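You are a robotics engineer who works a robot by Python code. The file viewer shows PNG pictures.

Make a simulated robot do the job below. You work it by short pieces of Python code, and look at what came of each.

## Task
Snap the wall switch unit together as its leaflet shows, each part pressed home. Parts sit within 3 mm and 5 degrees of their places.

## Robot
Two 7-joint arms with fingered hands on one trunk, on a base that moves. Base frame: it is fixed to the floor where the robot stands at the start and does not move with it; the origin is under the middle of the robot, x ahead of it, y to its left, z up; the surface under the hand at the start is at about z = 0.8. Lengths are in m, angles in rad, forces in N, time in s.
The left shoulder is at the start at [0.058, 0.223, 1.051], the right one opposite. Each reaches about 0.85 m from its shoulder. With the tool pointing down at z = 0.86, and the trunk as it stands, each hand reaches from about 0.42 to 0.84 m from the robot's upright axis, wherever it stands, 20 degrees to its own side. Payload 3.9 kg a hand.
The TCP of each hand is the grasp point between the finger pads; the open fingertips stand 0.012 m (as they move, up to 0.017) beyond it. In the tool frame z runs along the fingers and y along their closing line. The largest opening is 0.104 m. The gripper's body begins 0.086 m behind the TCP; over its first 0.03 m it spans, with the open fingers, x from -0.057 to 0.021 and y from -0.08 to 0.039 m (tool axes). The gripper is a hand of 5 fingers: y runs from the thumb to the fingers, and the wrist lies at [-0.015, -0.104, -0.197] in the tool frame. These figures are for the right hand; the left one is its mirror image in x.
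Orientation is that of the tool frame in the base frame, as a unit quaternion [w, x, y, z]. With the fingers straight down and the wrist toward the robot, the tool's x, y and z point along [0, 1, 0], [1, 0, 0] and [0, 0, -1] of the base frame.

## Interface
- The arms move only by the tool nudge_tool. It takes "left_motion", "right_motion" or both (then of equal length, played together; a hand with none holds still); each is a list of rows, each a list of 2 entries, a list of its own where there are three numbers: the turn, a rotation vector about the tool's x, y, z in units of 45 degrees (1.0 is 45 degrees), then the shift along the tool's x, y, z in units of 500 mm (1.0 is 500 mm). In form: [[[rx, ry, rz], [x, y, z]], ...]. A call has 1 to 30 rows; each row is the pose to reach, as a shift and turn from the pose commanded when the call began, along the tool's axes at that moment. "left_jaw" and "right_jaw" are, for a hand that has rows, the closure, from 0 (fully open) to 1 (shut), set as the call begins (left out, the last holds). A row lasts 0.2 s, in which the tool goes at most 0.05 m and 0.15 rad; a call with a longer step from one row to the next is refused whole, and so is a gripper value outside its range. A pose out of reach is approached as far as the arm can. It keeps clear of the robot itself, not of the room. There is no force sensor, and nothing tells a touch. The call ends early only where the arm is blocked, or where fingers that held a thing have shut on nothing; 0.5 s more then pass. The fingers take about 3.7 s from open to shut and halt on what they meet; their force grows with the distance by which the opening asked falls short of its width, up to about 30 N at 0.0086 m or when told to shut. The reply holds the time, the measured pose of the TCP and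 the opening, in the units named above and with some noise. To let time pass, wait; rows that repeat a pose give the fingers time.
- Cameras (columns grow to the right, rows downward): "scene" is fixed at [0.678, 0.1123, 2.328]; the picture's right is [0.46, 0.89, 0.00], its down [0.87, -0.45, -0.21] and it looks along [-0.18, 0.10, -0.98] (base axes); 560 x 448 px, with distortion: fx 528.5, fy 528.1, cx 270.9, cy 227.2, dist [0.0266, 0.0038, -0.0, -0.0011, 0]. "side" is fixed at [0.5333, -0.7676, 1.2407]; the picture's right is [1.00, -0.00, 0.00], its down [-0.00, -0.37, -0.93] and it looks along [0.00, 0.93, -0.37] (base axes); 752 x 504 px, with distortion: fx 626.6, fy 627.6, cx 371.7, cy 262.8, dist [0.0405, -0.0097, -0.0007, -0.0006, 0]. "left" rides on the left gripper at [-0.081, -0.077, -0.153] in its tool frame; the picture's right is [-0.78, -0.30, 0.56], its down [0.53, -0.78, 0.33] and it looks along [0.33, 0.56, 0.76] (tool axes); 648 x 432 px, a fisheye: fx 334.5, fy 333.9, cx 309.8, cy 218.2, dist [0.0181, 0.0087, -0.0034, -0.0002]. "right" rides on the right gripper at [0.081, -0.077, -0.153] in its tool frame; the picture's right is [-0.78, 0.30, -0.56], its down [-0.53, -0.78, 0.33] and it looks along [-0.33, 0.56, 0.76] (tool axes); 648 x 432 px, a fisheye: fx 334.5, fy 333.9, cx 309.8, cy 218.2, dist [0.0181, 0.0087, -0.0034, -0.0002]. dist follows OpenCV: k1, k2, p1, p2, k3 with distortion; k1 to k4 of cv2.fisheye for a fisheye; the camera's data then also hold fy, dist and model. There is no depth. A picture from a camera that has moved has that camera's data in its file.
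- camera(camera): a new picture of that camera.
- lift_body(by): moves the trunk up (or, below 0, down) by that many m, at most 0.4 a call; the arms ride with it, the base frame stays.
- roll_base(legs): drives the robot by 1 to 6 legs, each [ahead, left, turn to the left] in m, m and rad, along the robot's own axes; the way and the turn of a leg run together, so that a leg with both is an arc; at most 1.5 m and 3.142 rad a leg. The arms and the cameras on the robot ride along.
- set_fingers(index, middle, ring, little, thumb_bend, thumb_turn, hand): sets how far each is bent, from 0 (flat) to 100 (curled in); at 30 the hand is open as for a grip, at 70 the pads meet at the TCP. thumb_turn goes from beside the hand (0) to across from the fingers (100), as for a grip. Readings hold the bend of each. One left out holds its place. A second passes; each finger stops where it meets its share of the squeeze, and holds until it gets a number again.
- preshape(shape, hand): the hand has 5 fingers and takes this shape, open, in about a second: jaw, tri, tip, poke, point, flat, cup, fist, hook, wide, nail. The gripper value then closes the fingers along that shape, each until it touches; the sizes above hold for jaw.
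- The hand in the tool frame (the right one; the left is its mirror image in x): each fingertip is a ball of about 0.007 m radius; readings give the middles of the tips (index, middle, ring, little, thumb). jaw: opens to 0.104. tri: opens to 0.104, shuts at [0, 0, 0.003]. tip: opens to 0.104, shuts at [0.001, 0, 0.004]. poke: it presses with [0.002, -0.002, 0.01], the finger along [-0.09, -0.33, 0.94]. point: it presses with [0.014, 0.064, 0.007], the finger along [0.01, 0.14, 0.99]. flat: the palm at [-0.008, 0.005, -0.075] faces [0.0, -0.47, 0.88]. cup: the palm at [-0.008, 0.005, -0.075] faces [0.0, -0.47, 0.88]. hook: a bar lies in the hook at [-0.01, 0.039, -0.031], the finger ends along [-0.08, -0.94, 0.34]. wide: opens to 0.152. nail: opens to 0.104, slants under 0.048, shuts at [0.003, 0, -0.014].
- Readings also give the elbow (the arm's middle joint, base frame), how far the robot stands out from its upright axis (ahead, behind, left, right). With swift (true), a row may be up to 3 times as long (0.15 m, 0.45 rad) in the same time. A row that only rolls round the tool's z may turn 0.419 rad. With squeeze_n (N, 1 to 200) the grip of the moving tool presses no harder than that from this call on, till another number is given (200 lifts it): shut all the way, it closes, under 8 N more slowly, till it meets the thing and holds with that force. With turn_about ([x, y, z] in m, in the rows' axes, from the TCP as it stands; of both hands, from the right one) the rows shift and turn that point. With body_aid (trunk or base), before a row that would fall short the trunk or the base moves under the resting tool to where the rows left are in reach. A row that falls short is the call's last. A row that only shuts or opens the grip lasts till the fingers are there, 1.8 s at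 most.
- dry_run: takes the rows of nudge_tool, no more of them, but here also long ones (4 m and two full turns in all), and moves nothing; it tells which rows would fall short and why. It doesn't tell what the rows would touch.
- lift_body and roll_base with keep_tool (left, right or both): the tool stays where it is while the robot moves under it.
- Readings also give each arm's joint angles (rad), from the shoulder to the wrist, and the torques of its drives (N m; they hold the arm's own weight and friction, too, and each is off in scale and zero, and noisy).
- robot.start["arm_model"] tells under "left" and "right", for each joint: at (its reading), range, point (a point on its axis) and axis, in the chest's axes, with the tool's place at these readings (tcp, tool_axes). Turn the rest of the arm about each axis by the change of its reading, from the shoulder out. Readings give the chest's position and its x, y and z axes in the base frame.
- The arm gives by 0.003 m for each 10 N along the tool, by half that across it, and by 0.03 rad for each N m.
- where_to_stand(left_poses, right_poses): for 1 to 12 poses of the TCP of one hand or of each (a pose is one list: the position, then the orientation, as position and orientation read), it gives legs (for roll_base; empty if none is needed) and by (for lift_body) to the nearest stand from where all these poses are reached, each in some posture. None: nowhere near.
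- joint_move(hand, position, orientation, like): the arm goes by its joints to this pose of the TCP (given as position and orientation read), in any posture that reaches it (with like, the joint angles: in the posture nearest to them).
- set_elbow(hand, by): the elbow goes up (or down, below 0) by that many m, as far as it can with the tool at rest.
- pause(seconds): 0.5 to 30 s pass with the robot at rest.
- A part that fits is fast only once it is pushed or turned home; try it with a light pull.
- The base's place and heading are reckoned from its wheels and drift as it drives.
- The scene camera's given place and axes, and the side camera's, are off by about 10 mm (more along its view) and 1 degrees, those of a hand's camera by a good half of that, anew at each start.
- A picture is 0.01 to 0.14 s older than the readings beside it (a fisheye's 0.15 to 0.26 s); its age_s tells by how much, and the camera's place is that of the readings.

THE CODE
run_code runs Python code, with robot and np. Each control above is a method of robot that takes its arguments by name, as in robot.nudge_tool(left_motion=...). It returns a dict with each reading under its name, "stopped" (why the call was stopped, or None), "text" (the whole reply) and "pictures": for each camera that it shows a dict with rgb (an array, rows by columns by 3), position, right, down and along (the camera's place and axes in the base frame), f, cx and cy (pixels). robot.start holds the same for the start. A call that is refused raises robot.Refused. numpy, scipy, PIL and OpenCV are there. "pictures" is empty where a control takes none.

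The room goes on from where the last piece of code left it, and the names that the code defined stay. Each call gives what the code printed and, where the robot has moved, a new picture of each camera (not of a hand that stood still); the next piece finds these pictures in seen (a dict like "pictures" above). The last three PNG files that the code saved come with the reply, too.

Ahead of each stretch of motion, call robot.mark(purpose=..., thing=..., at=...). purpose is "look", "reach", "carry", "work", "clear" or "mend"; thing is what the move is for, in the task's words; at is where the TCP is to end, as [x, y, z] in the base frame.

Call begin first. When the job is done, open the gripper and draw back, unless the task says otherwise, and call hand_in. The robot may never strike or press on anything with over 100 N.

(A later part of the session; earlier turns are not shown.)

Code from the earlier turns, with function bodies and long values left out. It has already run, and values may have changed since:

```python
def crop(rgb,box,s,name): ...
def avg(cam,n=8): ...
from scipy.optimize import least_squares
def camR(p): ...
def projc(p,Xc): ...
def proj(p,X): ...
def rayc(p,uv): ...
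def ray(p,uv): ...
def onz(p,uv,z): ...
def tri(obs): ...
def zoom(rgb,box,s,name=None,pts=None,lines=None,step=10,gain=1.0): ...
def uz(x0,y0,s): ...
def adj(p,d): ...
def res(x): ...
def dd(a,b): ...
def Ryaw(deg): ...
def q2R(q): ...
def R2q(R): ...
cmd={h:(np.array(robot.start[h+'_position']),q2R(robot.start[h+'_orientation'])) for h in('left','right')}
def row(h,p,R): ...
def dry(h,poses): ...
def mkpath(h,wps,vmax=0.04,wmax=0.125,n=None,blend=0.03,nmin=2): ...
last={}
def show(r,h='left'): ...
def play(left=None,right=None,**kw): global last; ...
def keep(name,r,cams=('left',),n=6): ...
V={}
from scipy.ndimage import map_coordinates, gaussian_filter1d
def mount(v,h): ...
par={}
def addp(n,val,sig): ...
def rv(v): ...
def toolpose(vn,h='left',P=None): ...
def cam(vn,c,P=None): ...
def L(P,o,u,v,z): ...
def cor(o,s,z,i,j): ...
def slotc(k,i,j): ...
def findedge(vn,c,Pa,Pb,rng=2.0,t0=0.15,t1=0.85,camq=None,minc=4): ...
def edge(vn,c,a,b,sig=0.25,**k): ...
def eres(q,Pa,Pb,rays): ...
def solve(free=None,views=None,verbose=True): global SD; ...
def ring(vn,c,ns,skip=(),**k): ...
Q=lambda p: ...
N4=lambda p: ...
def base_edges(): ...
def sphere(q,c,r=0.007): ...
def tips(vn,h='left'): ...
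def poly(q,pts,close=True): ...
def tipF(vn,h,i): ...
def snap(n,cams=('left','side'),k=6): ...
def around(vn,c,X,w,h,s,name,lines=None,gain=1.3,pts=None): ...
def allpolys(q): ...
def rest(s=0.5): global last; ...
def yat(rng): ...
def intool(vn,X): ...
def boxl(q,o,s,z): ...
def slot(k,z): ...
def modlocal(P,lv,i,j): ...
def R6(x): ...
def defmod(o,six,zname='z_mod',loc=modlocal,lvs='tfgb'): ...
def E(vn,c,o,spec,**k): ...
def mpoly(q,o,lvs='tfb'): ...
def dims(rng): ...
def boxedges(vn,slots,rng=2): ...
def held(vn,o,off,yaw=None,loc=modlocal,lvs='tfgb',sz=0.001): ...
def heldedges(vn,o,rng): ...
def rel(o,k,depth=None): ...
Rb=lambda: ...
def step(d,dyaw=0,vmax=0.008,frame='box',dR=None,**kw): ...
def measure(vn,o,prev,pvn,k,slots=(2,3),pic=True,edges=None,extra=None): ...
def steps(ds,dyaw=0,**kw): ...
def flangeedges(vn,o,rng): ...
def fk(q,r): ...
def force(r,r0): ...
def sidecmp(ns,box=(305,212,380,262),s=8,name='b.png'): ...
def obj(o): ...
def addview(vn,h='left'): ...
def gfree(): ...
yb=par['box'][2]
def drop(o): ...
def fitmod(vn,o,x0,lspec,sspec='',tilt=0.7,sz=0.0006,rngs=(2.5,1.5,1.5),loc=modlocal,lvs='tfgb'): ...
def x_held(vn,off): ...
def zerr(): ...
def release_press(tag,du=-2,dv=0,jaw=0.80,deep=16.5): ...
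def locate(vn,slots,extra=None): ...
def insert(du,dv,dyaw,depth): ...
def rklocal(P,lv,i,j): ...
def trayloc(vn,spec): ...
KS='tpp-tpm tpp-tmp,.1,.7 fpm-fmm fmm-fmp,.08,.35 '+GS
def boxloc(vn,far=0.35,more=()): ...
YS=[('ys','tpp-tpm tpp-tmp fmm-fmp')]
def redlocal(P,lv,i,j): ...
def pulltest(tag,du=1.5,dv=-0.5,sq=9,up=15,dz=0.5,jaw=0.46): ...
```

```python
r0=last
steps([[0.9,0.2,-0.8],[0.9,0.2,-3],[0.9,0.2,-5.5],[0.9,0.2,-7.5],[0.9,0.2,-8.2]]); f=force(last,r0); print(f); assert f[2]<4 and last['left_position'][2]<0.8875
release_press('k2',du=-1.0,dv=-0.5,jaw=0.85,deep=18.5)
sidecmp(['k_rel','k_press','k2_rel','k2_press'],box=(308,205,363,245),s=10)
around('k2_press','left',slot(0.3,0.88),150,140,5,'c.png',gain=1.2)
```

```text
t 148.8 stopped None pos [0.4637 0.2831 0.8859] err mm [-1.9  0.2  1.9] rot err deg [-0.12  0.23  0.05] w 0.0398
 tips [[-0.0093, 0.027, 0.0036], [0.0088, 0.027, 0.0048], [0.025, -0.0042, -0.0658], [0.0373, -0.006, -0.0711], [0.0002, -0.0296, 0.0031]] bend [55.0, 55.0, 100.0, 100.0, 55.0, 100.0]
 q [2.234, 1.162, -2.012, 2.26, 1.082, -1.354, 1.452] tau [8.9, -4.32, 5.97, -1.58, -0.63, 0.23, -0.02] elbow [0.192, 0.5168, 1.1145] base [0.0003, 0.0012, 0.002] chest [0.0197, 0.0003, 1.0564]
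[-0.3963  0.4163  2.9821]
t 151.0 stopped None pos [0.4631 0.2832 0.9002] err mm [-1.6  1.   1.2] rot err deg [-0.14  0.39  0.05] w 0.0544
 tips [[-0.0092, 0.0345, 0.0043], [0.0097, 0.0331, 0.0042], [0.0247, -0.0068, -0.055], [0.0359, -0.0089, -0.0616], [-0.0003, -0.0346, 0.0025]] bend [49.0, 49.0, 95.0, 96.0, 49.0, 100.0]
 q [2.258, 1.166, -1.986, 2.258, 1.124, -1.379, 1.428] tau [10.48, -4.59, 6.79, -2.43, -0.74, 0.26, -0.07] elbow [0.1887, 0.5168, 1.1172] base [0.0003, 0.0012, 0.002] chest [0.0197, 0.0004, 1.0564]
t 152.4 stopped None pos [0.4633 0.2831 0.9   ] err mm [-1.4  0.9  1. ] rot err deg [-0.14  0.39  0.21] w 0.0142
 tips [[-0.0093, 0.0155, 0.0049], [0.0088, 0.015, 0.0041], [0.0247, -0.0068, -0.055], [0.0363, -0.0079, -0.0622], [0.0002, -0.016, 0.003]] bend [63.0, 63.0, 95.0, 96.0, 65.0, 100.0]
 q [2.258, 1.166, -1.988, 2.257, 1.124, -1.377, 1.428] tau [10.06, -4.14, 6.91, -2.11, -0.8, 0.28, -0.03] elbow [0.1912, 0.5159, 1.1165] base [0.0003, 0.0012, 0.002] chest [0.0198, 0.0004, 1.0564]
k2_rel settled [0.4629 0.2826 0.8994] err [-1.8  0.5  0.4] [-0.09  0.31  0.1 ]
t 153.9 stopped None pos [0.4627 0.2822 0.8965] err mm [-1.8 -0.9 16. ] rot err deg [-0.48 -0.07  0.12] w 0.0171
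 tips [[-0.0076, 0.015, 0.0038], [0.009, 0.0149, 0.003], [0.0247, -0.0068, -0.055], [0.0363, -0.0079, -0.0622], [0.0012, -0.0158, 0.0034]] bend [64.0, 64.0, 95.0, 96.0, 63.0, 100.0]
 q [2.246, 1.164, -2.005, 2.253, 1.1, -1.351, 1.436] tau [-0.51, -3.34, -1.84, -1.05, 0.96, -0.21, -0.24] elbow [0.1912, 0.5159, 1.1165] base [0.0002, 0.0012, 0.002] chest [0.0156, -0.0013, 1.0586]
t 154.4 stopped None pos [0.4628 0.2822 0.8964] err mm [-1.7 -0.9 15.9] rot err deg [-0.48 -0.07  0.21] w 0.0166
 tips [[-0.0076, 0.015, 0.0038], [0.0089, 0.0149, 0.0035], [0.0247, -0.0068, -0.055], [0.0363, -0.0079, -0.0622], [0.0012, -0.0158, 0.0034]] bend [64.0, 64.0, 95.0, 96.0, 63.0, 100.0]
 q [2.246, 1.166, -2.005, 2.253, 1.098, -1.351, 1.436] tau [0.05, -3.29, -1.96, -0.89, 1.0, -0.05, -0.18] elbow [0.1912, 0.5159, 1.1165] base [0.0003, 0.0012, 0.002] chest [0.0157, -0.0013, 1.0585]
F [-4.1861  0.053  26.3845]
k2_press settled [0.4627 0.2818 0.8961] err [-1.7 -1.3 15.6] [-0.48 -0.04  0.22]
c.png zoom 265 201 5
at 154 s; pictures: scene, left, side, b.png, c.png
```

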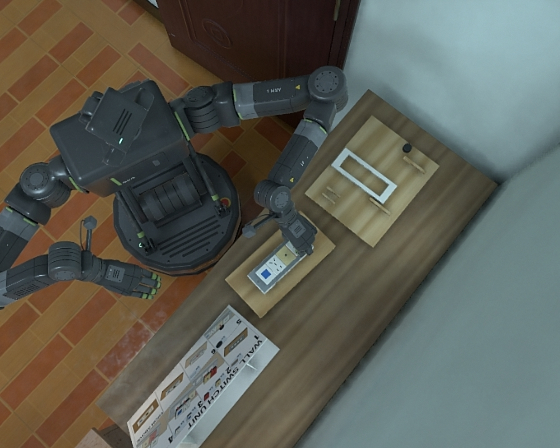

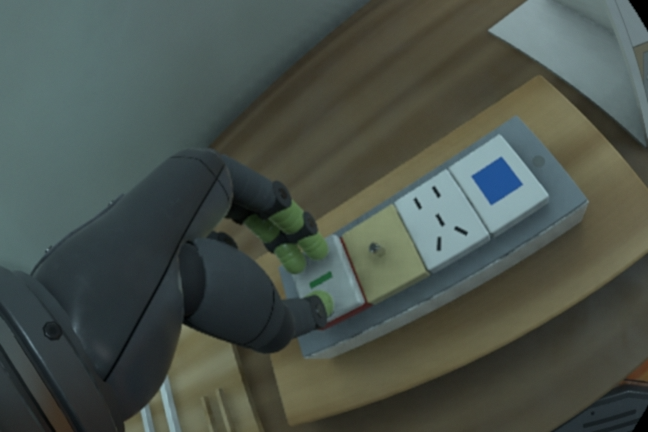

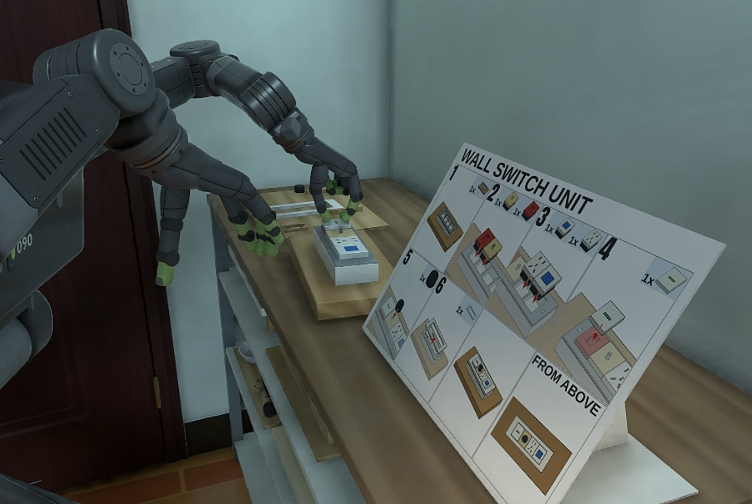

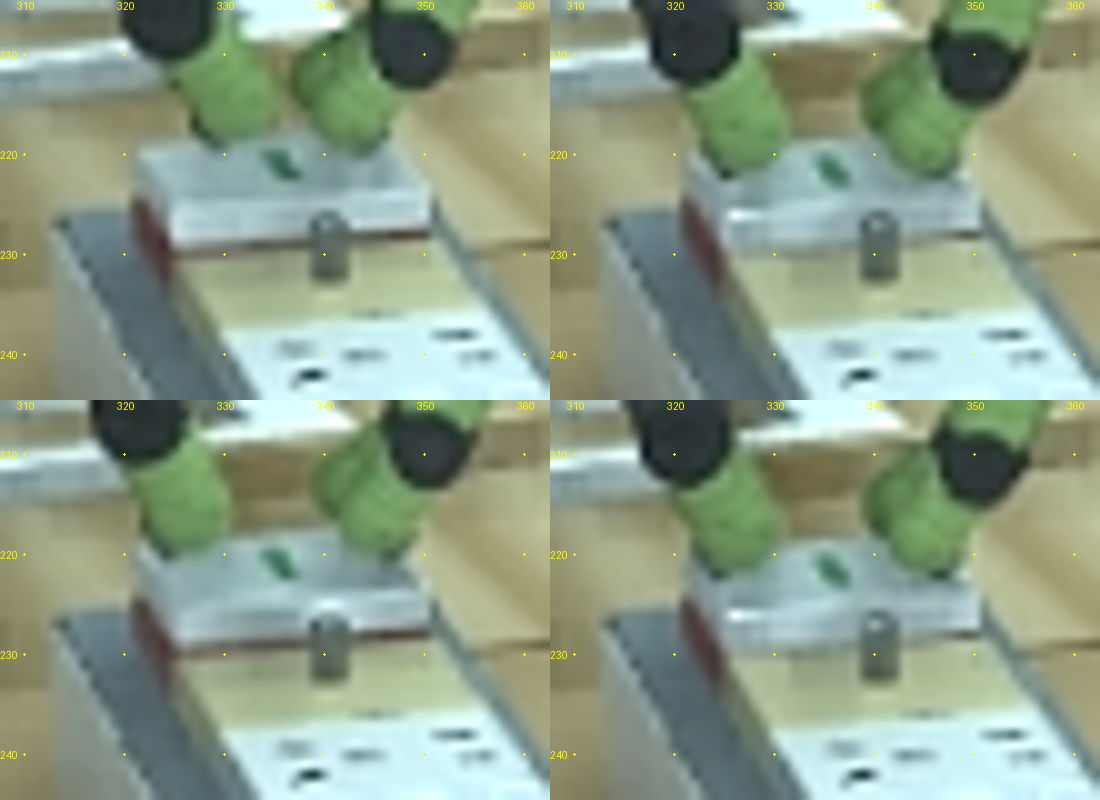

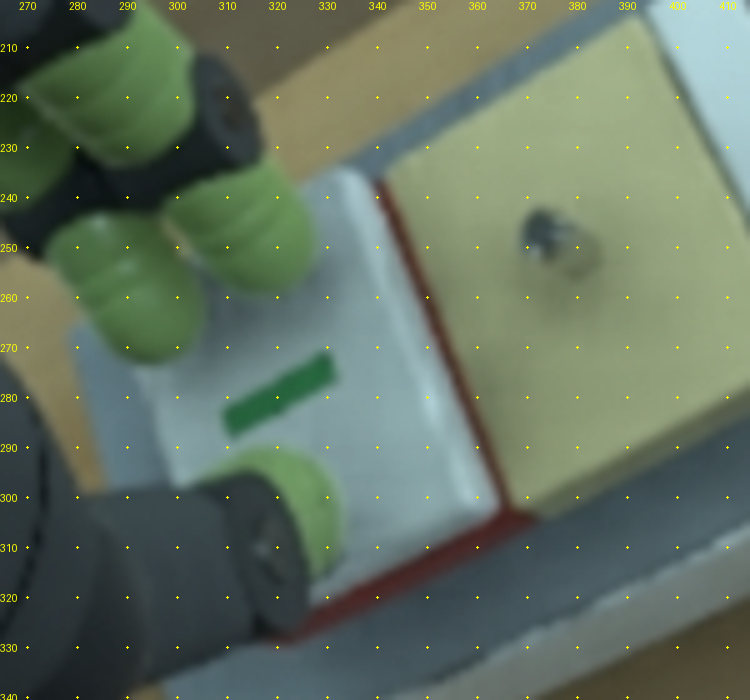

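```python
def regrip(tag,du,dv,up,dz,jaw,sq):
    steps([[0,0,up*0.45],[0,0,up-2],[0,0,up],[du/2,dv,up],[du,dv,up],[du,dv,dz+(up-dz)*0.65],[du,dv,dz+(up-dz)*0.2],[du,dv,dz]],left_jaw=jaw); ra=last; snap(tag+'_free')
    play([cmd['left']],left_jaw=1.0,squeeze_n=sq); rest(); print('grip F',force(last,ra)); snap(tag+'_regrip')
def green(vn):
    a=V[vn]['side']['f32'][214:226,331:341]; w=np.clip(a[...,1]-a[...,2]*0.5-a[...,0]*0.5-14,0,None)*(a[...,2]>a[...,0]); yy,xx=np.mgrid[214:226,331:341]; return np.array([(w*xx).sum(),(w*yy).sum()])/w.sum()
robot.mark(purpose='work',thing='rocker',at=[0.464,0.283,0.886])
regrip('k2',0.5,-0.5,19,3.7,0.48,9); r0=last
steps([[0,0,1],[0,0,1.8]]); rest(); print('F',force(last,r0)); snap('k2_pull')
for n in('k_in','k_regrip','k_pull','k2_free','k2_regrip','k2_pull'): print(n,green(n))
sidecmp(['k2_free','k2_pull'],box=(308,205,363,245),s=10)
```

```text
t 156.3 stopped None pos [0.4639 0.2837 0.8852] err mm [-1.2  0.9  1. ] rot err deg [-0.12  0.23 -0.04] w 0.0548
 tips [[-0.0095, 0.0349, 0.0042], [0.0089, 0.0332, 0.0038], [0.0247, -0.0068, -0.055], [0.0363, -0.0079, -0.0622], [-0.0003, -0.035, 0.0024]] bend [49.0, 49.0, 95.0, 96.0, 49.0, 100.0]
 q [2.218, 1.168, -2.004, 2.26, 1.075, -1.354, 1.449] tau [9.85, -3.55, 6.66, -1.83, -0.84, 0.35, -0.02] elbow [0.1924, 0.5139, 1.1085] base [0.0003, 0.0012, 0.002] chest [0.0184, 0.0009, 1.058]
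k2_free settled [0.464  0.284  0.8853] err [-1.1  1.2  1.1] [-0.15  0.27 -0.06]
t 157.9 stopped None pos [0.4639 0.2839 0.8849] err mm [-1.2  1.1  0.7] rot err deg [-0.05  0.32 -0.04] w 0.0427
 tips [[-0.0087, 0.0273, 0.0044], [0.0073, 0.0279, 0.0027], [0.0244, -0.0073, -0.0605], [0.036, -0.0074, -0.0669], [0.0003, -0.0291, 0.003]] bend [54.0, 54.0, 99.0, 100.0, 53.0, 100.0]
 q [2.218, 1.168, -2.004, 2.26, 1.075, -1.354, 1.449] tau [10.27, -3.84, 7.02, -2.06, -0.76, 0.37, 0.02] elbow [0.1924, 0.5139, 1.1085] base [0.0003, 0.0012, 0.002] chest [0.0184, 0.0011, 1.058]
t 158.4 stopped None pos [0.464  0.2837 0.885 ] err mm [-1.1  0.9  0.8] rot err deg [-0.05  0.32  0.05] w 0.0419
 tips [[-0.0087, 0.0273, 0.0044], [0.0093, 0.0277, 0.0045], [0.0251, -0.0068, -0.0647], [0.0361, -0.0061, -0.0694], [0.0003, -0.0291, 0.003]] bend [55.0, 54.0, 100.0, 100.0, 53.0, 100.0]
 q [2.218, 1.168, -2.004, 2.26, 1.075, -1.354, 1.449] tau [10.24, -4.2, 6.9, -1.82, -0.74, 0.3, 0.01] elbow [0.1924, 0.5139, 1.1085] base [0.0003, 0.0012, 0.002] chest [0.0184, 0.001, 1.058]
grip F [ 0.7679  0.2065 -1.0034]
k2_regrip settled [0.4641 0.284  0.8851] err [-1.   1.3  0.9] [-0.11  0.31  0.01]
t 159.0 stopped None pos [0.4642 0.2834 0.8855] err mm [-0.9  0.6 -0.5] rot err deg [0.04 0.25 0.05] w 0.0417
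 tips [[-0.0087, 0.0273, 0.0044], [0.0093, 0.0277, 0.0045], [0.0248, -0.0041, -0.0654], [0.0376, -0.0068, -0.0701], [0.0003, -0.0291, 0.003]] bend [55.0, 54.0, 100.0, 100.0, 54.0, 100.0]
 q [2.218, 1.164, -2.002, 2.258, 1.08, -1.356, 1.447] tau [11.82, -4.75, 8.36, -2.36, -1.07, 0.49, 0.04] elbow [0.1933, 0.5156, 1.1105] base [0.0003, 0.0012, 0.002] chest [0.0185, 0.0012, 1.058]
t 159.5 stopped None pos [0.4644 0.2834 0.8856] err mm [-0.7  0.6 -0.4] rot err deg [0.04 0.25 0.05] w 0.0415
 tips [[-0.0087, 0.0273, 0.0044], [0.0089, 0.0274, 0.0039], [0.0248, -0.0041, -0.0654], [0.0376, -0.0068, -0.0701], [0.0003, -0.0291, 0.003]] bend [55.0, 54.0, 100.0, 100.0, 54.0, 100.0]
 q [2.218, 1.164, -2.002, 2.258, 1.079, -1.356, 1.447] tau [11.88, -4.23, 8.53, -2.38, -1.28, 0.64, 0.09] elbow [0.1933, 0.5156, 1.1105] base [0.0003, 0.0012, 0.002] chest [0.0185, 0.0013, 1.058]
F [-1.5341  0.5451 -3.5529]
k2_pull settled [0.4644 0.2837 0.8857] err [-0.6  0.9 -0.3] [-0.04  0.28  0.01]
k_in [335.6815 220.9637]
k_regrip [335.6726 221.5253]
k_pull [335.4785 219.6636]
k2_free [335.7473 221.5897]
k2_regrip [335.6574 221.556 ]
k2_pull [335.6355 221.5131]
at 159 s; pictures: scene, left, side, b.png
```

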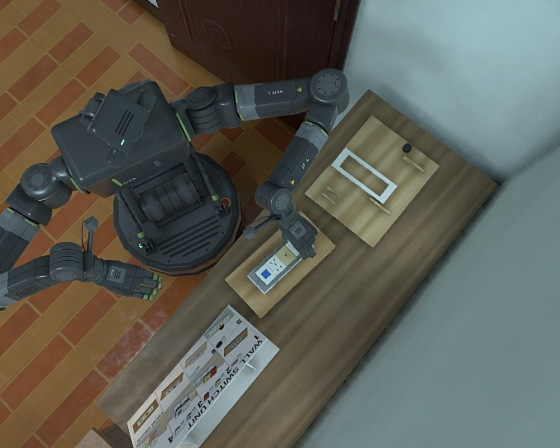

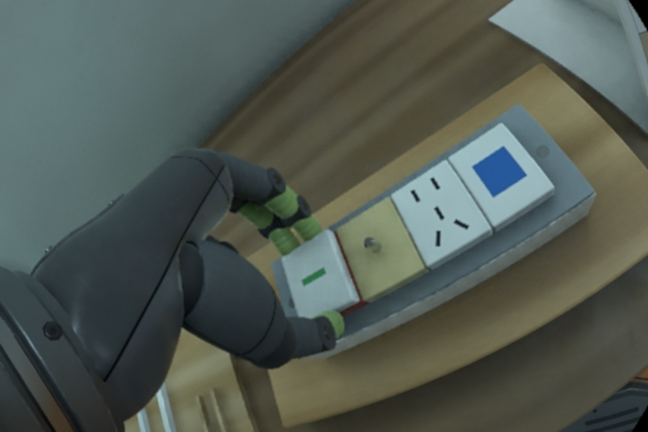

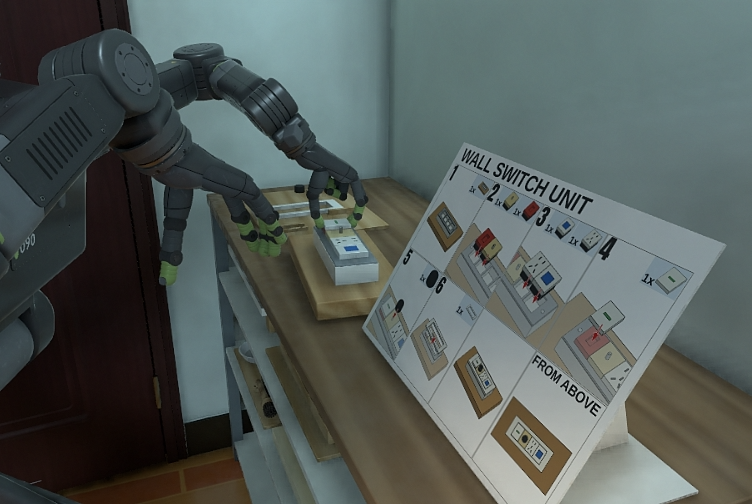

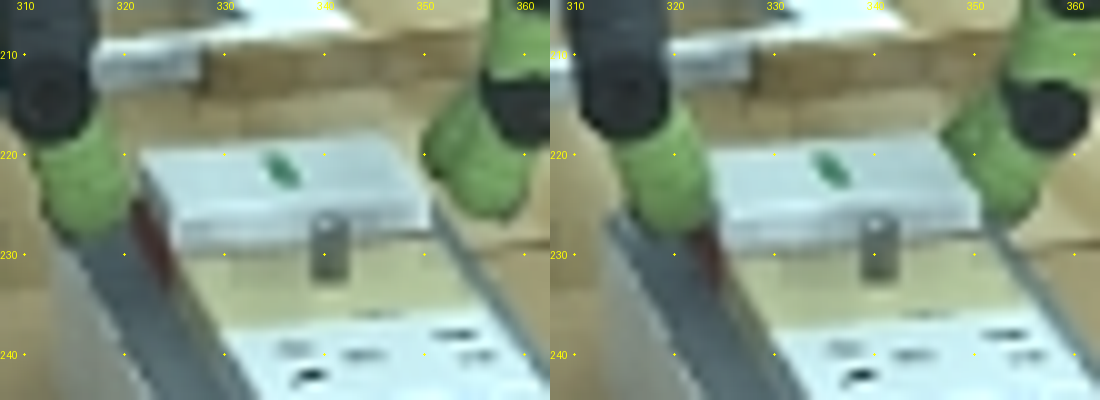

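```python
kn=np.array([*par['knob'][:2],par['z_knob'][0]])
robot.mark(purpose='reach',thing='knob',at=kn.round(4).tolist())
p0,R0=cmd['left']
pl=[(p0-[0,0,0.0015],R0),(p0-[0,0,0.0015],R0),(p0-[0,0,0.0005],R0)]+mkpath('left',[(p0+[0,0,0.032],R0),(kn+[0.006,-0.03,0.06],68),(kn+[0.001,-0.001,0.032],72)],vmax=0.038,blend=0.018)
print(len(pl)); print(np.array([p for p,R in pl])[:7])
play(pl,left_jaw=0.48,squeeze_n=200); rest(); snap('n_hover'); print(green('n_hover'))
def circ(q,c,r,n=40):
    t=np.linspace(0,2*np.pi,n); return proj(q,c+r*np.c_[np.cos(t),np.sin(t),0*t])
around('n_hover','left',kn,300,260,4,'a.png',lambda q:[allpolys(q)[i] for i in(5,6,7)]+[circ(q,kn,0.0115)],gain=1.8)
around('n_hover','side',kn,60,50,12,'b.png',gain=1.6)
```

```text
19
[[0.4651 0.2828 0.8845]
 [0.4651 0.2828 0.8845]
 [0.4651 0.2828 0.8855]
 [0.4651 0.2828 0.8981]
 [0.4633 0.2895 0.9148]
 [0.4546 0.3219 0.9148]
 [0.4453 0.3569 0.912 ]]
t 164.5 stopped None pos [0.3475 0.7352 0.8589] err mm [-0.7  3.7  2.8] rot err deg [-0.26 -0.19 -0.05] w 0.0537
 tips [[-0.0091, 0.0348, 0.0037], [0.0091, 0.0333, 0.0044], [0.0249, -0.0071, -0.0543], [0.0363, -0.0078, -0.0607], [0.0005, -0.0347, 0.003]] bend [50.0, 49.0, 95.0, 96.0, 49.0, 100.0]
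 q [2.374, 1.808, -2.016, 1.539, 0.876, -1.384, 1.014] tau [3.08, -10.51, 7.4, 0.08, -0.6, 0.68, 0.03] elbow [0.0163, 0.5456, 1.0075] base [0.0003, 0.0012, 0.002] chest [0.0176, 0.0002, 1.0576]
t 165.0 stopped None pos [0.3479 0.735  0.8586] err mm [-0.3  3.5  2.5] rot err deg [-0.24 -0.08  0.06] w 0.0537
 tips [[-0.0091, 0.0348, 0.0037], [0.0091, 0.0333, 0.0044], [0.0249, -0.0071, -0.0543], [0.0363, -0.0078, -0.0607], [0.0005, -0.0347, 0.003]] bend [50.0, 49.0, 95.0, 96.0, 49.0, 100.0]
 q [2.372, 1.806, -2.018, 1.539, 0.876, -1.384, 1.016] tau [3.57, -10.3, 7.68, 0.11, -0.67, 0.59, -0.03] elbow [0.0163, 0.5456, 1.0075] base [0.0003, 0.0012, 0.002] chest [0.0176, 0.0002, 1.0576]
n_hover settled [0.3472 0.7341 0.8587] err [-0.9  2.6  2.6] [-0.23 -0.11  0.01]
[335.7058 221.5776]
a.png zoom 190 157 4
b.png zoom 269 160 12
at 165 s; pictures: scene, left, side, a.png, b.png
```

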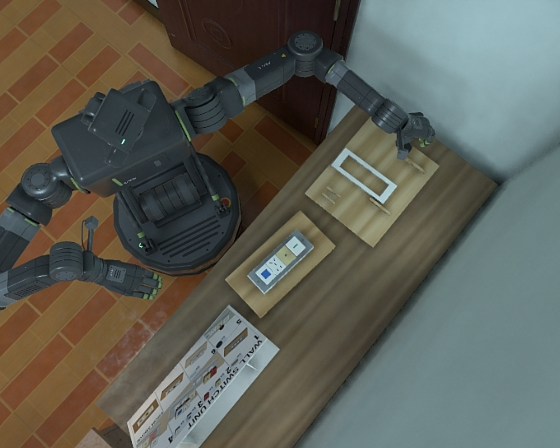

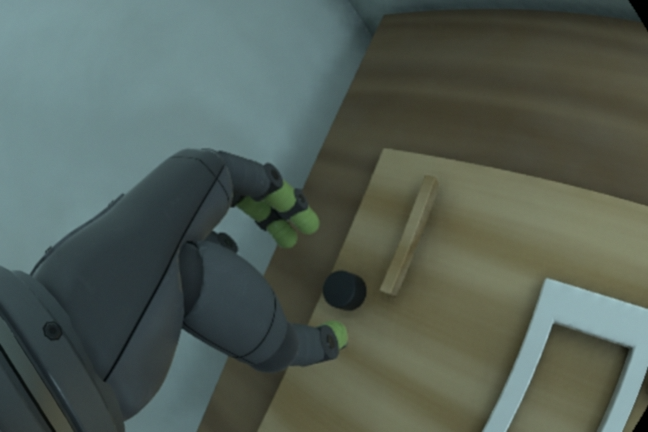

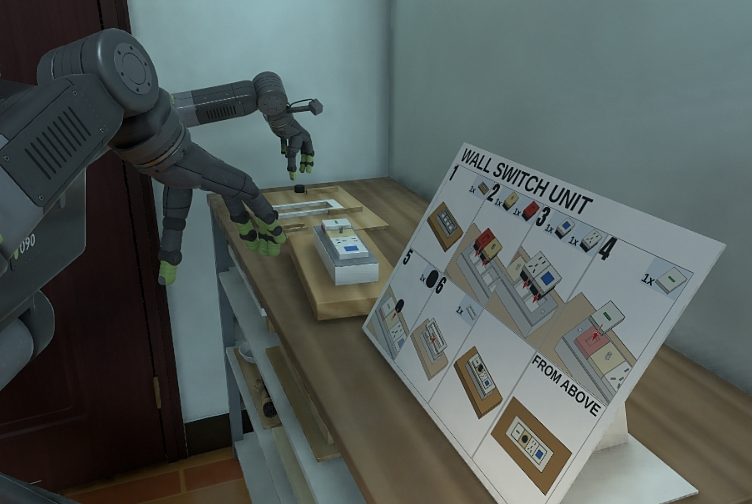

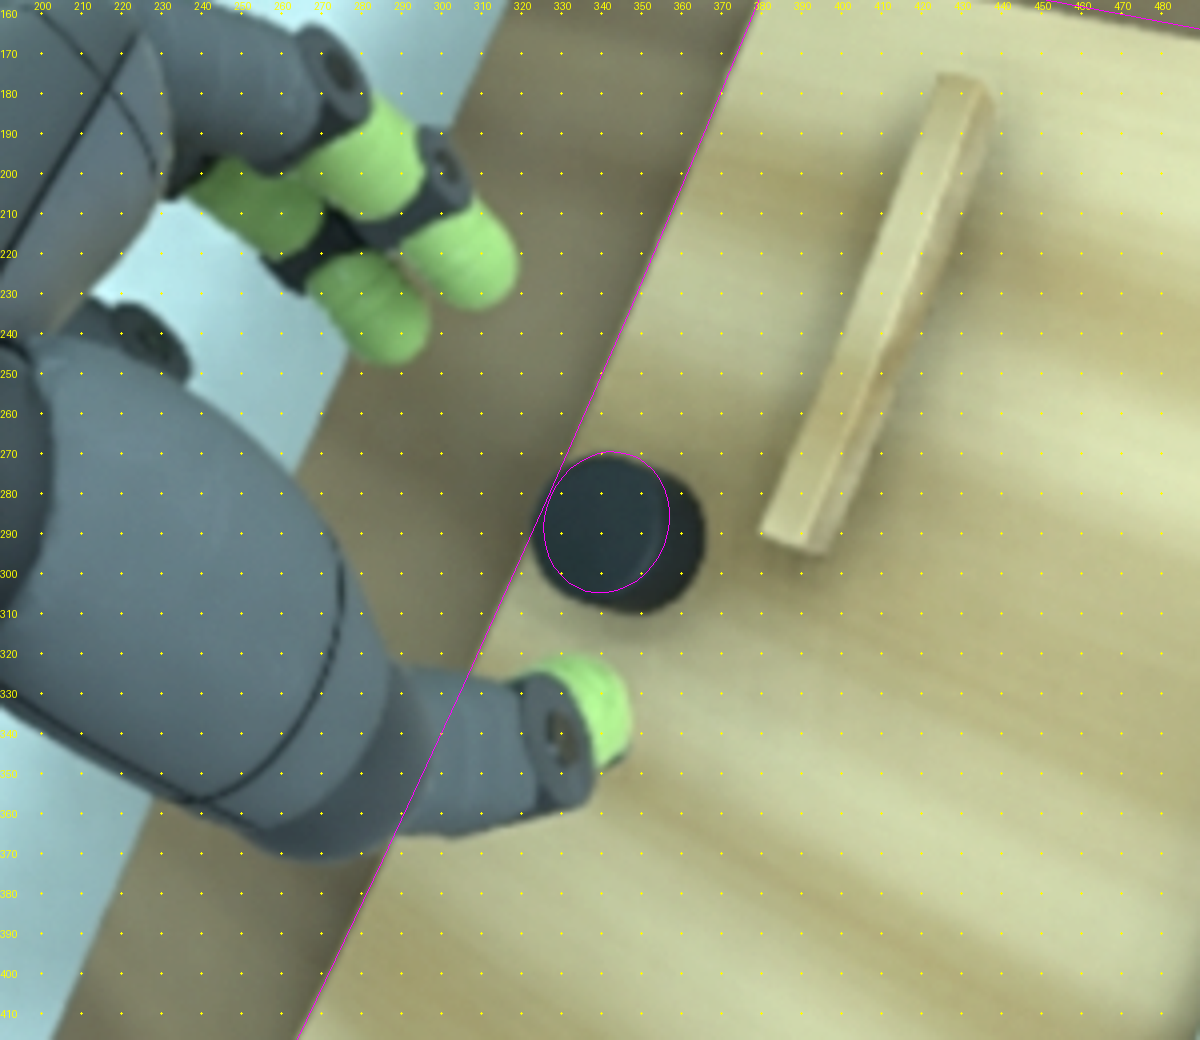

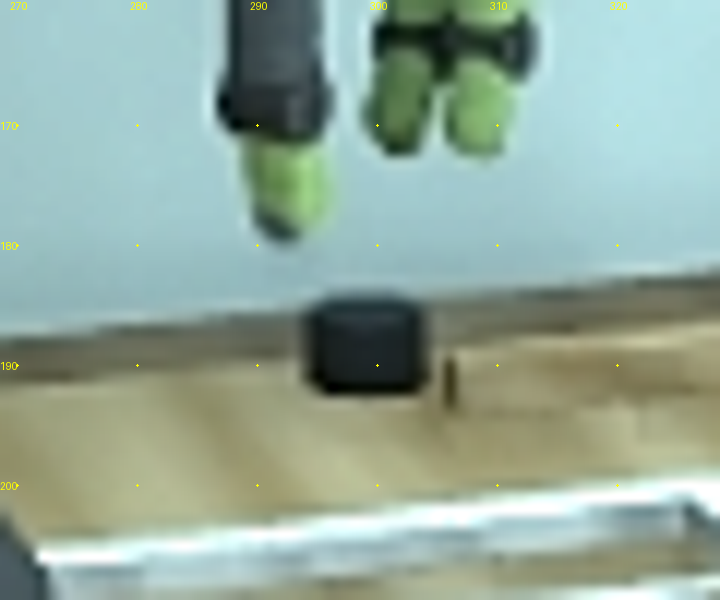

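```python
from scipy.spatial import ConvexHull
def cylhull(q,top,r,h,ax=np.array([0,0,1.])):
    t=np.linspace(0,2*np.pi,90,endpoint=False); a=np.cross(ax,[0,1,0]); a/=np.linalg.norm(a); b=np.cross(ax,a); c=r*(np.cos(t)[:,None]*a+np.sin(t)[:,None]*b)
    U=proj(q,np.r_[top+c,top-h*ax+c]); H=ConvexHull(U); return U[H.vertices],H.equations
def silpts(vn,c,top,r,h,rng,ax=np.array([0,0,1.]),ok=None,minc=5,n=48):
    U,_=cylhull(cam(vn,c),top,r,h,ax); U=np.r_[U,U[:1]]; s=np.r_[0,np.cumsum(np.linalg.norm(np.diff(U,axis=0),axis=1))]
    f=lambda t:np.c_[np.interp(t%s[-1],s,U[:,0]),np.interp(t%s[-1],s,U[:,1])]
    t=np.linspace(0,s[-1],n,endpoint=False); Pp=f(t); T=f(t+.5)-f(t-.5); T/=np.linalg.norm(T,axis=1,keepdims=True); N=np.c_[T[:,1],-T[:,0]]
    img=V[vn][c]['f32']; ss=np.arange(-rng-2,rng+2.01,0.1); out=[]
    for u,nn in zip(Pp,N):
        xy=u+ss[:,None]*nn; pr=np.stack([map_coordinates(img[...,k],[xy[:,1],xy[:,0]],order=1) for k in range(3)],1)
        g=gaussian_filter1d(pr.mean(1),5,order=1)*10; i=np.argmax(g*(np.abs(ss)<=rng))
        if abs(ss[i])<rng-.15 and g[i]>minc and (ok is None or ok(xy[i],pr[min(i+18,len(ss)-1)],pr[max(i-18,0)])): out.append(xy[i])
    return np.array(out)
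def sres(q,pts,top,r,h,ax=np.array([0,0,1.])):
    _,Eq=cylhull(q,top,r,h,ax); return (pts@Eq[:,:2].T+Eq[:,2]).max(1)
trayloc('n_hover',[('trFL','trFR',0.03,0.5),('trFL','trNL',0.03,0.4),('trFL','trNL',0.7,0.85),('frFL','frNL',.03,.4),('frFL','frFR',.1,.8)])
x=np.array([0.346,0.7328,0.0118,0.015]); zt=par['z_tray'][0]; vs=[('n_hover','left'),('y_hover','left'),('n_hover','side')]
for rng in(3,1.5):
    D_=[(cam(*v),silpts(*v,np.array([x[0],x[1],zt+x[3]]),x[2],x[3],rng,n=48 if v[1]=='left' else 16,minc=3)) for v in vs]
    s=least_squares(lambda x:np.concatenate([sres(q,p,np.array([x[0],x[1],zt+x[3]]),x[2],x[3]) for q,p in D_]),x,x_scale=1e-3,loss='soft_l1',f_scale=0.4); x=s.x; print(x,np.std(s.fun),[len(p) for q,p in D_])
KR,KH=x[2],x[3]; kn=np.array([x[0],x[1],zt+x[3]]); print(intool('n_hover',kn))
# shaft
print('shaft top',tri([(cam('k_rim','left'),uz(261,196,7)(763,305)),(cam('k_rim','side'),uz(310,206,18)(553,375)),(cam('r_rim','left'),uz(255,191,6)(735,370))]),slot(1,0.8767),par['ys'][:3])
around('n_hover','left',kn,90,90,8,'a.png',lambda q:[cylhull(q,kn,KR,KH)[0]],gain=2.5)
```

```text
cost 20.5
cost 20.6
tool [0.3488 0.7341 0.8596] cmd [0.3482 0.7315 0.8561]
[0.3469 0.7333 0.0123 0.0148] 0.2046966236530581 [47, 48, 16]
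[0.3469 0.7333 0.0123 0.0148] 0.2043967012490497 [48, 48, 16]
[ 0.0016 -0.0015  0.0353]
shaft top (array([0.472, 0.245, 0.889]), [array([-0.7,  0.1]), array([-0.1,  0.1]), array([ 0.4, -0.5])]) [0.4725 0.2453 0.8767] [0.4725 0.2456 0.8767]
a.png zoom 293 243 8
at 165 s; pictures: a.png
```

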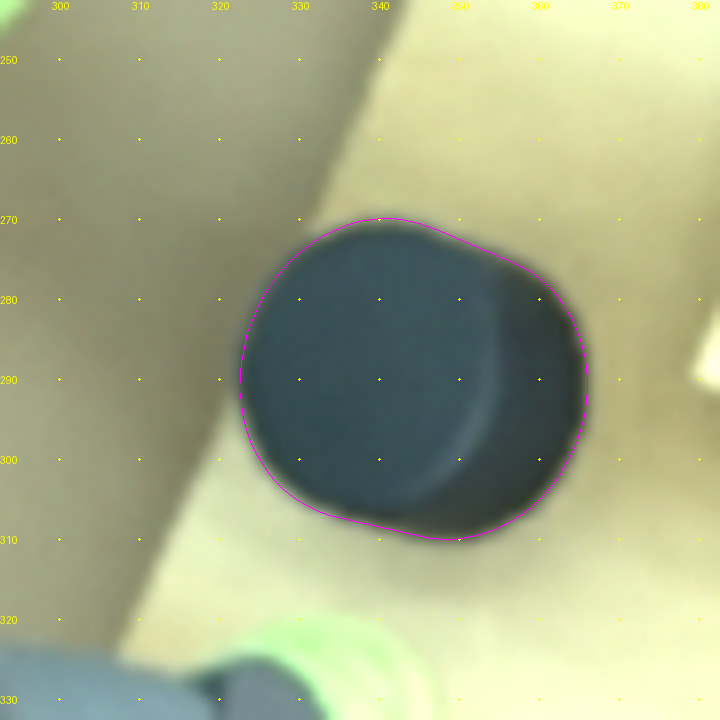

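```python
r0=last
play(mkpath('left',[((0.3478,0.7327,0.8203),72)],vmax=0.014),left_jaw=0.63); print(force(last,r0))
play([cmd['left']],left_jaw=1.0,squeeze_n=12); rest()
snap('n_grip')
around('n_grip','left',kn,130,130,7,'a.png',lambda q:[cylhull(q,kn,KR,KH)[0]],gain=2)
around('n_grip','side',kn,60,50,12,'b.png',gain=1.6)
```

```text
t 166.3 stopped None pos [0.3468 0.7335 0.823 ] err mm [-1.   0.8  2.7] rot err deg [-0.24 -0.08  0.06] w 0.0393
 tips [[-0.0075, 0.0262, 0.0038], [0.009, 0.0262, 0.0042], [0.0249, -0.0071, -0.0543], [0.0363, -0.0075, -0.0624], [-0.0004, -0.027, 0.0019]] bend [55.0, 56.0, 95.0, 96.0, 54.0, 100.0]
 q [2.323, 1.815, -2.089, 1.541, 0.871, -1.286, 1.084] tau [3.01, -10.05, 7.38, -0.2, -0.71, 0.64, 0.03] elbow [0.0098, 0.5444, 1.0099] base [0.0003, 0.0012, 0.002] chest [0.0176, 0.0002, 1.0576]
[-0.645  -1.0666  1.515 ]
t 168.3 stopped None pos [0.3467 0.7335 0.8226] err mm [-1.1  0.8  2.3] rot err deg [-0.24 -0.08  0.06] w 0.0178
 tips [[-0.0086, 0.0128, 0.0037], [0.0099, 0.015, 0.0036], [0.0251, -0.0066, -0.0601], [0.0355, -0.0073, -0.0662], [-0.0008, -0.0181, 0.0029]] bend [66.0, 64.0, 98.0, 99.0, 62.0, 100.0]
 q [2.323, 1.815, -2.089, 1.541, 0.869, -1.285, 1.086] tau [3.62, -9.38, 7.78, -0.04, -0.68, 0.55, 0.0] elbow [0.0104, 0.5439, 1.0089] base [0.0003, 0.0012, 0.002] chest [0.0176, 0.0002, 1.0576]
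t 168.8 stopped None pos [0.3467 0.7335 0.8227] err mm [-1.1  0.8  2.4] rot err deg [-0.24 -0.08  0.06] w 0.0173
 tips [[-0.0078, 0.012, 0.0031], [0.0099, 0.015, 0.0036], [0.0248, -0.0067, -0.0634], [0.0364, -0.0074, -0.0686], [-0.0008, -0.0181, 0.0029]] bend [67.0, 64.0, 100.0, 100.0, 62.0, 100.0]
 q [2.323, 1.815, -2.089, 1.541, 0.869, -1.285, 1.086] tau [3.64, -9.39, 7.8, -0.1, -0.68, 0.55, -0.01] elbow [0.0104, 0.5439, 1.0089] base [0.0003, 0.0012, 0.002] chest [0.0176, 0.0002, 1.0576]
n_grip settled [0.3468 0.7324 0.8221] err [-1.  -0.3  1.8] [-0.22 -0.12 -0.01]
a.png zoom 241 207 7
b.png zoom 269 160 12
at 169 s; pictures: scene, left, side, a.png, b.png
```

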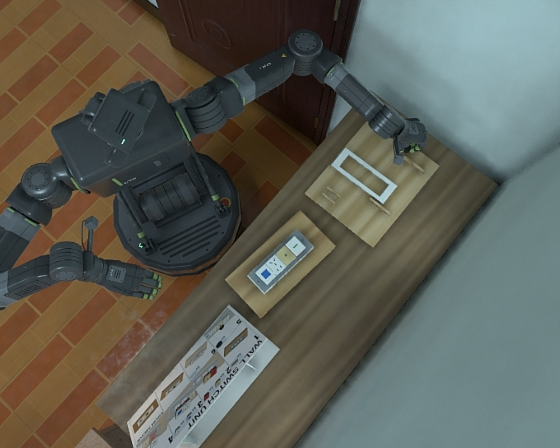

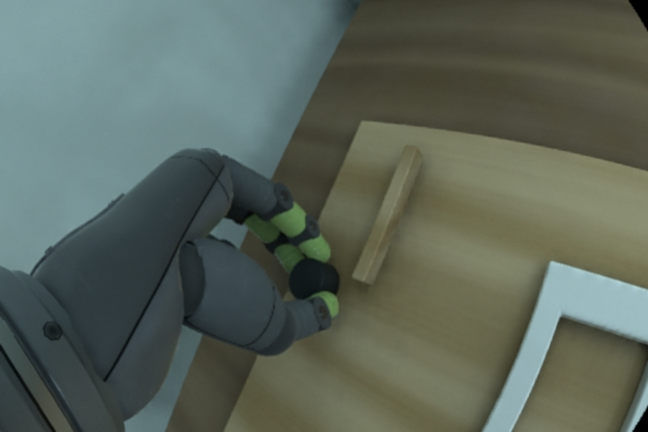

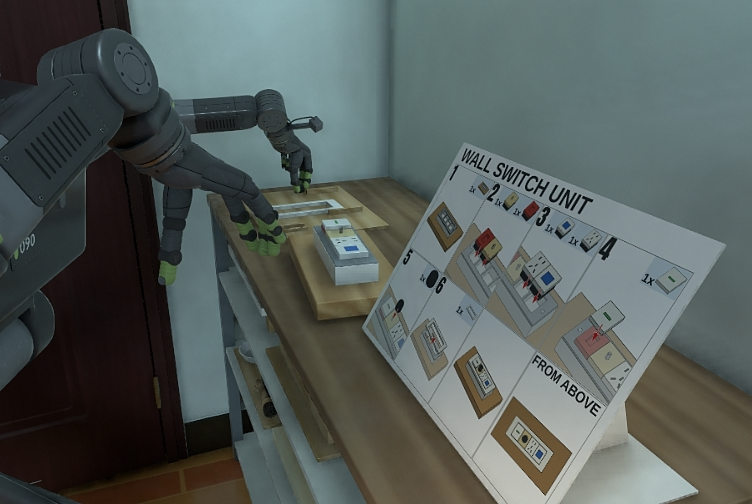

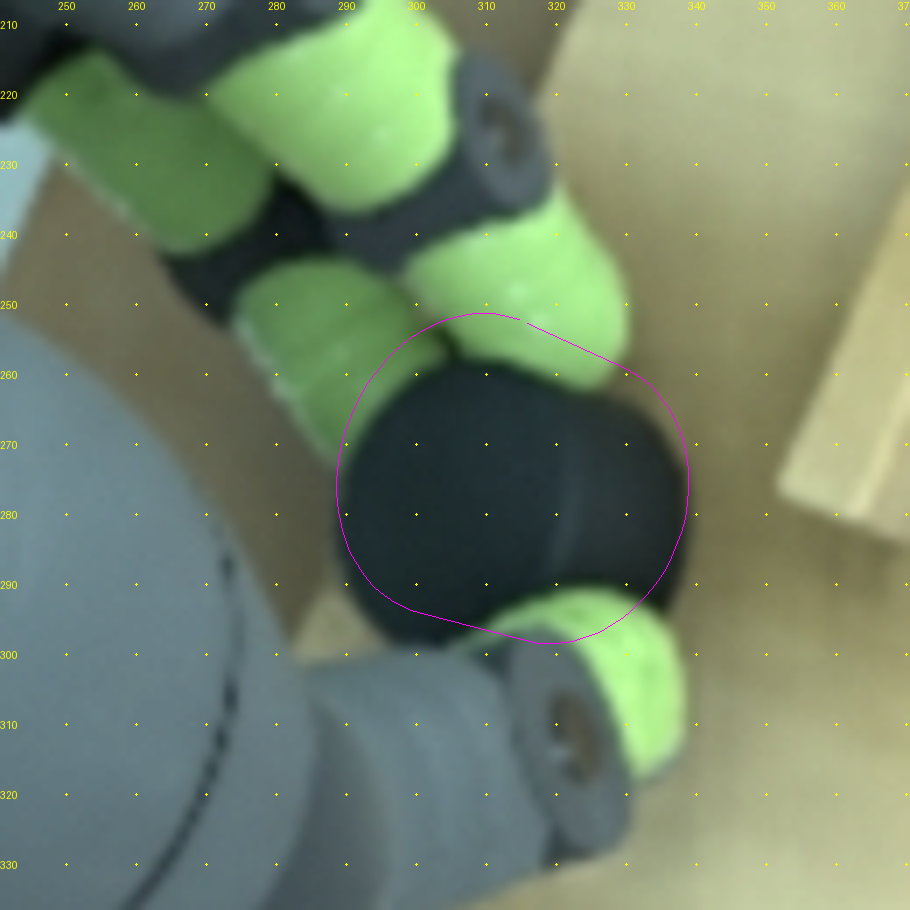

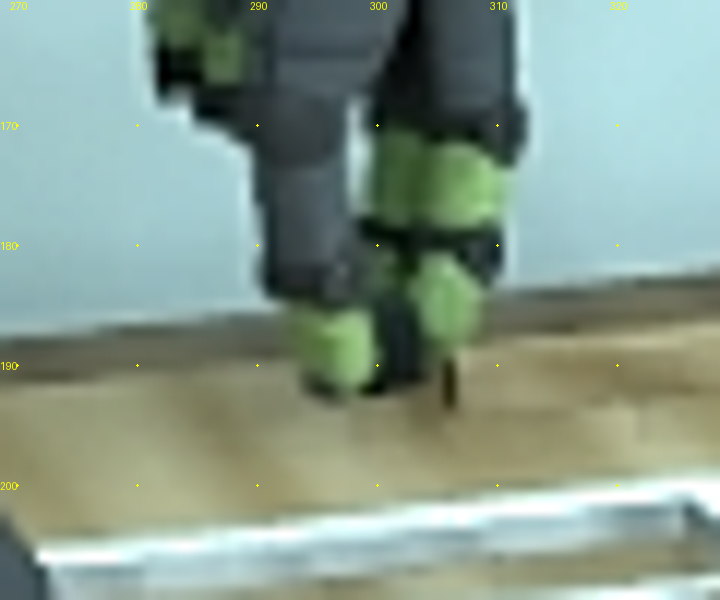

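```python
sh=np.array([0.4723,0.2453,0.889])
tgt=np.array([sh[0],sh[1],0.9055])+Rb()@np.array([0.0042,0.0008,0])
robot.mark(purpose='carry',thing='knob',at=[float(tgt[0]),float(tgt[1]),0.892])
p0=cmd['left'][0]
pl=mkpath('left',[(p0+[0,0,0.04],72),(tgt+[-0.03,0.14,0.025],yb+12),(tgt+[0,0,0.025],yb),(tgt,yb)],vmax=0.035,blend=0.016)
print(len(pl)); print(np.array([p for p,R in pl])[-7:])
play(pl); rest(); snap('n_rim')
SM=[('ss','tpp-tpm tpm-tmm tmm-tmp'),('bs','tpp-tpm tpp-tmp tmm-tmp tpm-tmm')]
boxloc('n_rim',0.12,SM)
around('n_rim','left',sh,200,160,6,'a.png',lambda q:mpoly(q,'ys','t')+mpoly(q,'ss','t'),gain=1.6)
around('n_rim','side',sh,60,50,14,'b.png',gain=1.6)
```

```text
19
[[0.4457 0.3877 0.9297]
 [0.4531 0.3548 0.9305]
 [0.4601 0.3218 0.9305]
 [0.4672 0.2888 0.9305]
 [0.4741 0.2565 0.9297]
 [0.4761 0.2472 0.9167]
 [0.4761 0.2472 0.9055]]
t 173.8 stopped None pos [0.4767 0.248  0.9077] err mm [0.6 0.8 2.2] rot err deg [-0.04  0.32 -0.09] w 0.0155
 tips [[-0.0086, 0.0111, 0.0041], [0.0095, 0.0145, 0.0047], [0.0247, -0.0044, -0.0662], [0.0367, -0.006, -0.0707], [0.0, -0.0179, 0.0026]] bend [67.0, 64.0, 100.0, 100.0, 62.0, 100.0]
 q [2.248, 1.035, -1.97, 2.215, 1.152, -1.374, 1.487] tau [10.87, -4.05, 6.8, -2.73, -0.76, 0.33, -0.04] elbow [0.2189, 0.4956, 1.1348] base [0.0003, 0.0012, 0.002] chest [0.0203, 0.0008, 1.0577]
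t 174.3 stopped None pos [0.4768 0.2479 0.9076] err mm [0.7 0.7 2.1] rot err deg [-0.04  0.32 -0.09] w 0.0155
 tips [[-0.0086, 0.0111, 0.0041], [0.0095, 0.0145, 0.0047], [0.0247, -0.0044, -0.0662], [0.0367, -0.006, -0.0707], [0.0, -0.0179, 0.0026]] bend [67.0, 64.0, 100.0, 100.0, 62.0, 100.0]
 q [2.248, 1.035, -1.97, 2.215, 1.152, -1.374, 1.487] tau [11.24, -4.01, 6.85, -2.53, -0.78, 0.24, -0.01] elbow [0.2189, 0.4956, 1.1348] base [0.0003, 0.0012, 0.002] chest [0.0203, 0.0008, 1.0577]
n_rim settled [0.4772 0.2478 0.9071] err [1.  0.6 1.6] [-0.07  0.28 -0.15]
cost 76.4
cost 77.6
tool [0.4766 0.2477 0.9066] err box frame [0.6 0.4 1.1]
a.png zoom 230 206 6
b.png zoom 310 201 14
at 174 s; pictures: scene, left, side, a.png, b.png
```

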